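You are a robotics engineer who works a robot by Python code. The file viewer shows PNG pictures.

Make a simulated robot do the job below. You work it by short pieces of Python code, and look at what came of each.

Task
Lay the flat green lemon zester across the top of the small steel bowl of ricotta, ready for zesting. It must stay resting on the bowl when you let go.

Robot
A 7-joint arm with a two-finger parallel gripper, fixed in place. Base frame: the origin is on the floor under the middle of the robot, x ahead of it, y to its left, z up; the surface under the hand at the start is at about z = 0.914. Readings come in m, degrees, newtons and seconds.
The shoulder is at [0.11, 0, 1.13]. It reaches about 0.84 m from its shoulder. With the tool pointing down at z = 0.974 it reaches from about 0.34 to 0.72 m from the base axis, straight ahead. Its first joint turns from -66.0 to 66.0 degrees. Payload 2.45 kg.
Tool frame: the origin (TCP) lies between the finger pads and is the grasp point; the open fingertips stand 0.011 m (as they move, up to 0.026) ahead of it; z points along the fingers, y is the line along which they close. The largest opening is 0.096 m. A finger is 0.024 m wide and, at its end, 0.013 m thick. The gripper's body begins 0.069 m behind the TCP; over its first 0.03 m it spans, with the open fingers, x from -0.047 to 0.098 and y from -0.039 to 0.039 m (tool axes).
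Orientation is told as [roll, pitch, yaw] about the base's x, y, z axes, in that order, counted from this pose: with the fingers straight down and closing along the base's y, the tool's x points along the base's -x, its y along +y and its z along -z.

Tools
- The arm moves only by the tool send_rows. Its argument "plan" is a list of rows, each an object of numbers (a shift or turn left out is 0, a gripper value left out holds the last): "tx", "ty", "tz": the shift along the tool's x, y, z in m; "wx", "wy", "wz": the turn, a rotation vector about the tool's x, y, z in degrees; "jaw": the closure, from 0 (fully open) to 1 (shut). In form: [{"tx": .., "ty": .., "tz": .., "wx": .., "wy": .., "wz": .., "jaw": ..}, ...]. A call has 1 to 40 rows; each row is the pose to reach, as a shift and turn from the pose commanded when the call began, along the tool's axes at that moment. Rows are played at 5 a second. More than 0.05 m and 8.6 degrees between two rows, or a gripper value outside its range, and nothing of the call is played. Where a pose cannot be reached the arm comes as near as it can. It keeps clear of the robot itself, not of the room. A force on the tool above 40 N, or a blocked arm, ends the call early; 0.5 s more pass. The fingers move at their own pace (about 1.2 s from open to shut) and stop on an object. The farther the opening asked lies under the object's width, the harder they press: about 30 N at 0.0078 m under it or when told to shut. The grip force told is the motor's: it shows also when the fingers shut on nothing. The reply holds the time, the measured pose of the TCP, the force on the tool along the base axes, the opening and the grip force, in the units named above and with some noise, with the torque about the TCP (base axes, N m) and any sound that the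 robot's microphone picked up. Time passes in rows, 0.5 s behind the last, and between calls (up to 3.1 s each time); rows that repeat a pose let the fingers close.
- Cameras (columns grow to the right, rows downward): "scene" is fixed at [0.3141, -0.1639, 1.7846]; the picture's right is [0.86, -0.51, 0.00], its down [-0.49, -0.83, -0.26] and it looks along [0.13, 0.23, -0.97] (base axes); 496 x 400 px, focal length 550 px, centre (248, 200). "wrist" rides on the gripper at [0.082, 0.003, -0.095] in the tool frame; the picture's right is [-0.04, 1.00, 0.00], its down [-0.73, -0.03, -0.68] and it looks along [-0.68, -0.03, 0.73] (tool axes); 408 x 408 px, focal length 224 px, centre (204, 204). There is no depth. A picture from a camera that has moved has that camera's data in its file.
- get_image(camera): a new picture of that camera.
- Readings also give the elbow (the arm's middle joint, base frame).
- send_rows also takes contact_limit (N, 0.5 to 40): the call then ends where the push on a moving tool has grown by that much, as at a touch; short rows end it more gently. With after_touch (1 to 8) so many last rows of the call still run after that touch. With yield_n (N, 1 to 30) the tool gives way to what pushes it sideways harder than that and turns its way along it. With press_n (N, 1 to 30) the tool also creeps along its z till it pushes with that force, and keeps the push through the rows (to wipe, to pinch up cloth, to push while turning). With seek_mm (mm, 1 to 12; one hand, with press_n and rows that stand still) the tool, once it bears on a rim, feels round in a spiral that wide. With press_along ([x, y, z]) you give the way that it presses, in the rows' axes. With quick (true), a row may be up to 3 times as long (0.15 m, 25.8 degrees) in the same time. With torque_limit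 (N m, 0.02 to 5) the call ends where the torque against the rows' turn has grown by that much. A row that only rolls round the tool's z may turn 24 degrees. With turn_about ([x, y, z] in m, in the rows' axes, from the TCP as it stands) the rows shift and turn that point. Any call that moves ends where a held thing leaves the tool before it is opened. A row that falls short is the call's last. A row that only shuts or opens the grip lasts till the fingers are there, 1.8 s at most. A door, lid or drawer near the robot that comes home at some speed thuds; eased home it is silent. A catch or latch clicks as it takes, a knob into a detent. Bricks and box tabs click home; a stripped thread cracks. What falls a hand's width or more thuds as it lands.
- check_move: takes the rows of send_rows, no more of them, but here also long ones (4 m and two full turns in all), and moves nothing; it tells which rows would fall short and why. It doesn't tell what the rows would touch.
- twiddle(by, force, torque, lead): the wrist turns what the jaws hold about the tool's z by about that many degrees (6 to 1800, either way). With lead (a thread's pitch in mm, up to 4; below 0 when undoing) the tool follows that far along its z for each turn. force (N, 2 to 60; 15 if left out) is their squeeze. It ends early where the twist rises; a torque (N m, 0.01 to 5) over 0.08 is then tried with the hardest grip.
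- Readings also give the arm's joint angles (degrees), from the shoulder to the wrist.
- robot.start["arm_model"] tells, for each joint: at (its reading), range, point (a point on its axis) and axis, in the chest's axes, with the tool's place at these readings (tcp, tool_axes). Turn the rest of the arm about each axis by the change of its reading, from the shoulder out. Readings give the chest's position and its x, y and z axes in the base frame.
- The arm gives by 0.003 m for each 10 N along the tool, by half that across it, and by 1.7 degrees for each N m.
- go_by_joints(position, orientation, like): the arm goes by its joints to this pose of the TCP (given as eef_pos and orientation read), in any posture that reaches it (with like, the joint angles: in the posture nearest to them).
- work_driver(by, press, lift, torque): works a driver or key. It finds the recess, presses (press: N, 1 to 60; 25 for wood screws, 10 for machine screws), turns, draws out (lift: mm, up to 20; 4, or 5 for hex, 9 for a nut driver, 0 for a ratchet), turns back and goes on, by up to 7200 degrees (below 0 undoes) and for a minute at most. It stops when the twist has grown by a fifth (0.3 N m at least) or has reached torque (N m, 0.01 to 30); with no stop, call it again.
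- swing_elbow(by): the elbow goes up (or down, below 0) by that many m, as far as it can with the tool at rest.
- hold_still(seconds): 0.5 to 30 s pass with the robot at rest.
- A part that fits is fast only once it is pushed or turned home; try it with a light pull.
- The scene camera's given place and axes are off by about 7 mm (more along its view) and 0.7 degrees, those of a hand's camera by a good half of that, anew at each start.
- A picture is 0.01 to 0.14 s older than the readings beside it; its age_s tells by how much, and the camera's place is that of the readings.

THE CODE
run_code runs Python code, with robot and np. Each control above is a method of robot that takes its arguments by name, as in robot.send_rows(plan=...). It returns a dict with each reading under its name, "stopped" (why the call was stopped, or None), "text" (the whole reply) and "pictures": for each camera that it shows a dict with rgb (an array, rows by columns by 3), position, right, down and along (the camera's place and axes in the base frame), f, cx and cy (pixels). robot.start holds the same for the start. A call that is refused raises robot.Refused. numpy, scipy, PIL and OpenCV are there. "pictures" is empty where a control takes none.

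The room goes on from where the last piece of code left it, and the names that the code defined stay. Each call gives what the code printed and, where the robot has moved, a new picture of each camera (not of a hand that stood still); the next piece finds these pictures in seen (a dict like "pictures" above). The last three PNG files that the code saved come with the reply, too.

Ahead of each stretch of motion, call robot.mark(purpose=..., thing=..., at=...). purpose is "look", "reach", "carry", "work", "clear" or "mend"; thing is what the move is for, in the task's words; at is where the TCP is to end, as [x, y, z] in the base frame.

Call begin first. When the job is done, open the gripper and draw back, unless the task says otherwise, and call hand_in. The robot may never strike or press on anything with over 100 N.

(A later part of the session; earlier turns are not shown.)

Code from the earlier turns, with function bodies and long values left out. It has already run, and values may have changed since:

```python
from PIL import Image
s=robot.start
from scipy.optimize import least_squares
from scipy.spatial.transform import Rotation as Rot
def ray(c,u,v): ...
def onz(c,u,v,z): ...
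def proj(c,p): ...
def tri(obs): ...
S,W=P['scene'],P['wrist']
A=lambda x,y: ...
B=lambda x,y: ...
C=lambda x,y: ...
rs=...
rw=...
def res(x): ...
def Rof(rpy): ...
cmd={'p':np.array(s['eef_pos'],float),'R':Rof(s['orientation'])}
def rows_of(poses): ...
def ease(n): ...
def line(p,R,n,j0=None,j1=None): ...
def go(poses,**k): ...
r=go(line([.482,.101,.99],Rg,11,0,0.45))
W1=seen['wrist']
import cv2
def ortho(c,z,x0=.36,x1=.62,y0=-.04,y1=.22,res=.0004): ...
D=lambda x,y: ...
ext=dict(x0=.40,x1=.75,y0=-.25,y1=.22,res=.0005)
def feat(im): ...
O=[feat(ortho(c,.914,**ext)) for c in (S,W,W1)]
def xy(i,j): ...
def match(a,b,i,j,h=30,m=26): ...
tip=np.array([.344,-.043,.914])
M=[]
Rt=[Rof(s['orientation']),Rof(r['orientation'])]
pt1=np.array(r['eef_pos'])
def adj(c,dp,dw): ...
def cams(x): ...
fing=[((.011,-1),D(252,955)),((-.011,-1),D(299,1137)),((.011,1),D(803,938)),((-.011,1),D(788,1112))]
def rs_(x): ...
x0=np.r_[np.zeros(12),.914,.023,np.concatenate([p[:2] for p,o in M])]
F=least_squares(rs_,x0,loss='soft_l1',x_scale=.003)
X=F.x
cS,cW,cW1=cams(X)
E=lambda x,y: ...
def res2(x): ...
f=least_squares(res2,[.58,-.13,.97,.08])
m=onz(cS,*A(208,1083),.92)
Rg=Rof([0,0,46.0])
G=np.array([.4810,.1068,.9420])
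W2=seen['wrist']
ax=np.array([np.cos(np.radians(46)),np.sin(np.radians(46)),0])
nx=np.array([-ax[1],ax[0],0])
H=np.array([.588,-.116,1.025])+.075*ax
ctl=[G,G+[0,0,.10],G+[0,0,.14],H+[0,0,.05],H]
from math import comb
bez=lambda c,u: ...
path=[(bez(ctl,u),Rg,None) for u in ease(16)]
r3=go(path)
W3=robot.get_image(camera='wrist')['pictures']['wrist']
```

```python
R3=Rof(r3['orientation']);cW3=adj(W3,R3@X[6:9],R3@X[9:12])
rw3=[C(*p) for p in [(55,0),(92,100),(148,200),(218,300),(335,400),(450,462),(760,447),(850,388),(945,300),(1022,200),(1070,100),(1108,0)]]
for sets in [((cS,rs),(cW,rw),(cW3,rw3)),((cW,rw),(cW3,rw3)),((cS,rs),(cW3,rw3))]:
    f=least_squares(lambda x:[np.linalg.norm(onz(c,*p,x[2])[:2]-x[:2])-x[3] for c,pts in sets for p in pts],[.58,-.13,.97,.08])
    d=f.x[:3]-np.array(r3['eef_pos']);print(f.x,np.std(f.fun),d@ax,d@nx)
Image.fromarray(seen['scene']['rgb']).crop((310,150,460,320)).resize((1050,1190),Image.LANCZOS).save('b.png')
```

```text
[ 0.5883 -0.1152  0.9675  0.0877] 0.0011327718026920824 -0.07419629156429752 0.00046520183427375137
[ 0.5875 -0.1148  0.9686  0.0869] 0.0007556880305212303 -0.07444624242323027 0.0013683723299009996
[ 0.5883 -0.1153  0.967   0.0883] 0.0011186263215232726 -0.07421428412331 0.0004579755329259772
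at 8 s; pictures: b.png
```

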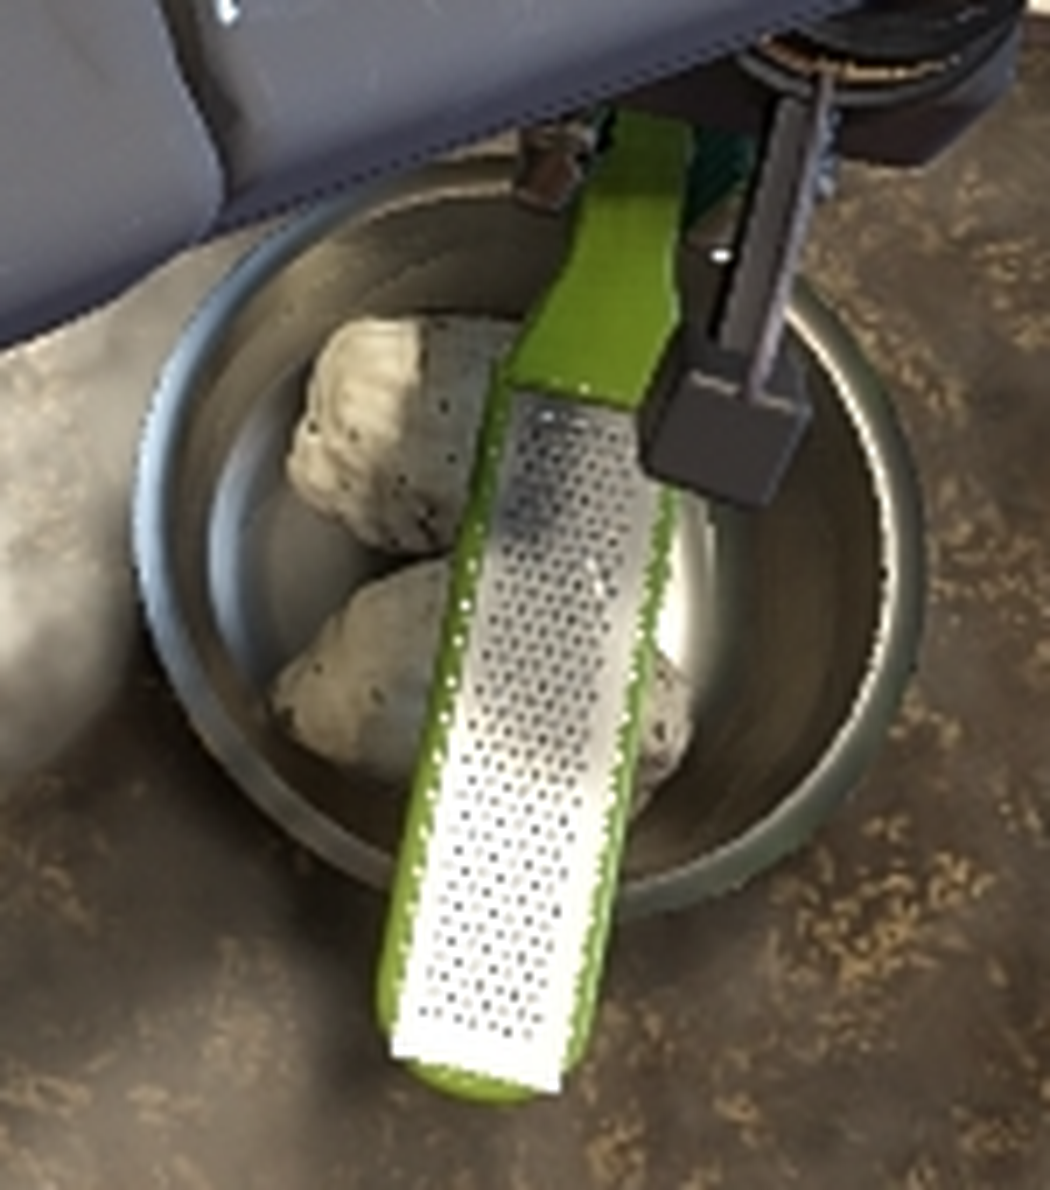

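```python
T=H+.0006*nx
zs=[1.020,1.015,1.010,1.006,1.003,1.001,.999,.997,.995,.993,.991]
r4=go([(np.array([T[0],T[1],z]),Rg,None) for z in zs],contact_limit=2.5)
W4=r4['pictures']['wrist']
Image.fromarray(np.hstack([W3['rgb'][:300,100:300],W4['rgb'][:300,100:300]])).resize((1600,1200),Image.BICUBIC).save('a.png')
```

```text
t: 10.6
eef_pos: [0.6406, -0.0615, 0.9997]
orientation: [0.1, -0.1, 45.9]
contact_force: [0.7, -1.4, 0.9]
torque: [0.04, 0.0, 0.01]
opening: 0.0241
grasp_force: 29.5
joint angles: [9.6, 47.6, 5.3, 69.7, -4.2, 63.1, -50.1]
elbow: [0.3617, -0.0389, 1.3273]
joints allow a turn about the tool's z of: [250.0, -140.0]
chest position: [0.1107, 0.0001, 1.1309]
chest axes: [[1.0, 0.0, 0.0], [0.0, 1.0, 0.0], [0.0, 0.0, 1.0]]
stopped in row 9: the force on the tool changed by as much as was asked; the commanded pose now lies on the row's line, as far along as the tool got
Traceback (most recent call last):
  File "code10", line 5, in <module>
    W4=r4['pictures']['wrist']
       ~~~~~~~~~~~~~~^^^^^^^^^
KeyError: 'wrist'
at 11 s; pictures: scene, wrist
```

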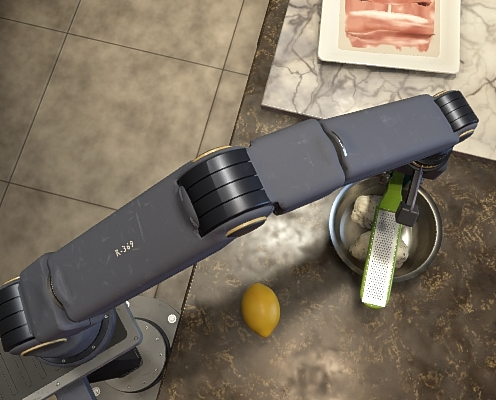

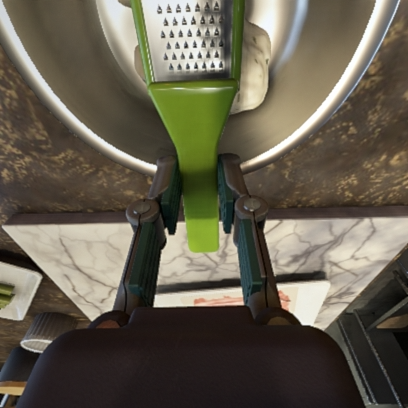

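```python
p=cmd['p'].copy();Rc=cmd['R'].copy();U=p+[0,0,.12]
robot.mark(purpose='clear',thing='green lemon zester',at=U.tolist())
r5=go([(p,Rc,.4)]+line(U,Rc,8,.4,0))
```

```text
t: 13.7
eef_pos: [0.6397, -0.0608, 1.121]
orientation: [-0.1, -0.2, 45.9]
contact_force: [0.1, 1.0, -0.7]
torque: [0.0, -0.01, 0.01]
opening: 0.096
grasp_force: 0.2
joint angles: [9.4, 41.6, 5.7, 56.9, -3.8, 81.5, -50.4]
elbow: [0.3404, -0.0356, 1.3538]
joints allow a turn about the tool's z of: [240.0, -130.0]
chest position: [0.1107, 0.0001, 1.1309]
chest axes: [[1.0, 0.0, 0.0], [0.0, 1.0, 0.0], [0.0, 0.0, 1.0]]
at 14 s; pictures: scene, wrist
```

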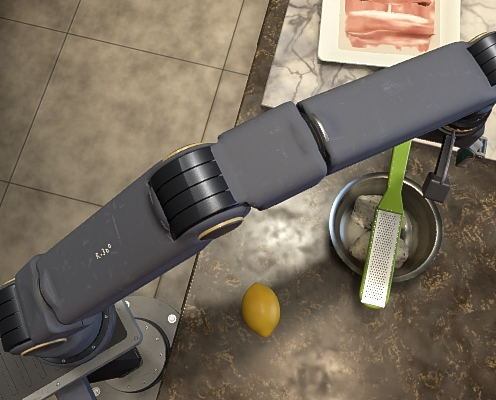

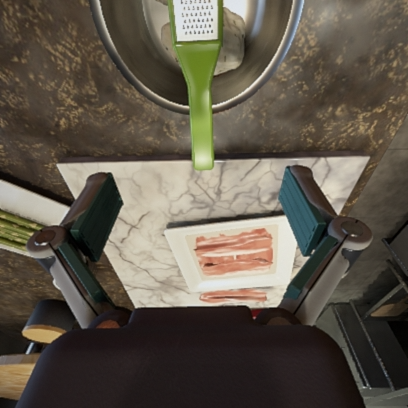

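```python
S5,W5=seen['scene'],seen['wrist']
S6=robot.get_image(camera='scene')['pictures']['scene'];W6=robot.get_image(camera='wrist')['pictures']['wrist']
def gm(c,box):
    a=c['rgb'].astype(int)[box[1]:box[3],box[0]:box[2]];m=(a[...,1]>a[...,0]+8)&(a[...,1]>a[...,2]+40);return np.argwhere(m).mean(0),m.sum()
print(gm(W5,(150,0,250,180)),gm(W6,(150,0,250,180)))
Image.fromarray(np.hstack([c['rgb'][130:320,315:455] for c in (S,S5,S6)])).resize((1680,760),Image.LANCZOS).save('a.png')
```

```text
(array([88.0814, 48.708 ]), np.int64(3709)) (array([88.2534, 48.6981]), np.int64(3816))
at 14 s; pictures: a.png
```

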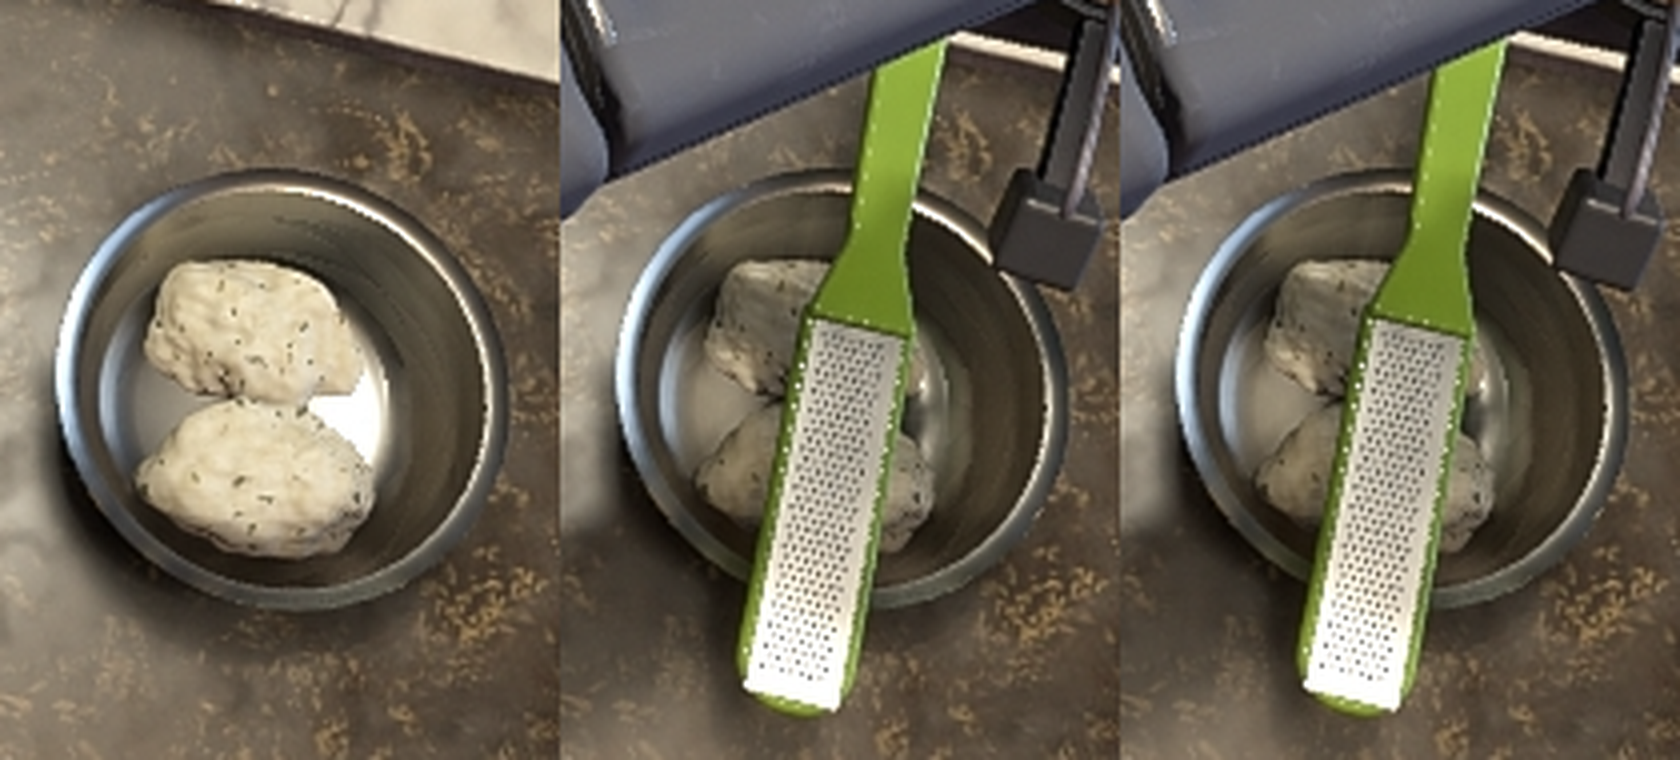

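Request:
hand_in()

```text
Handed in.
```

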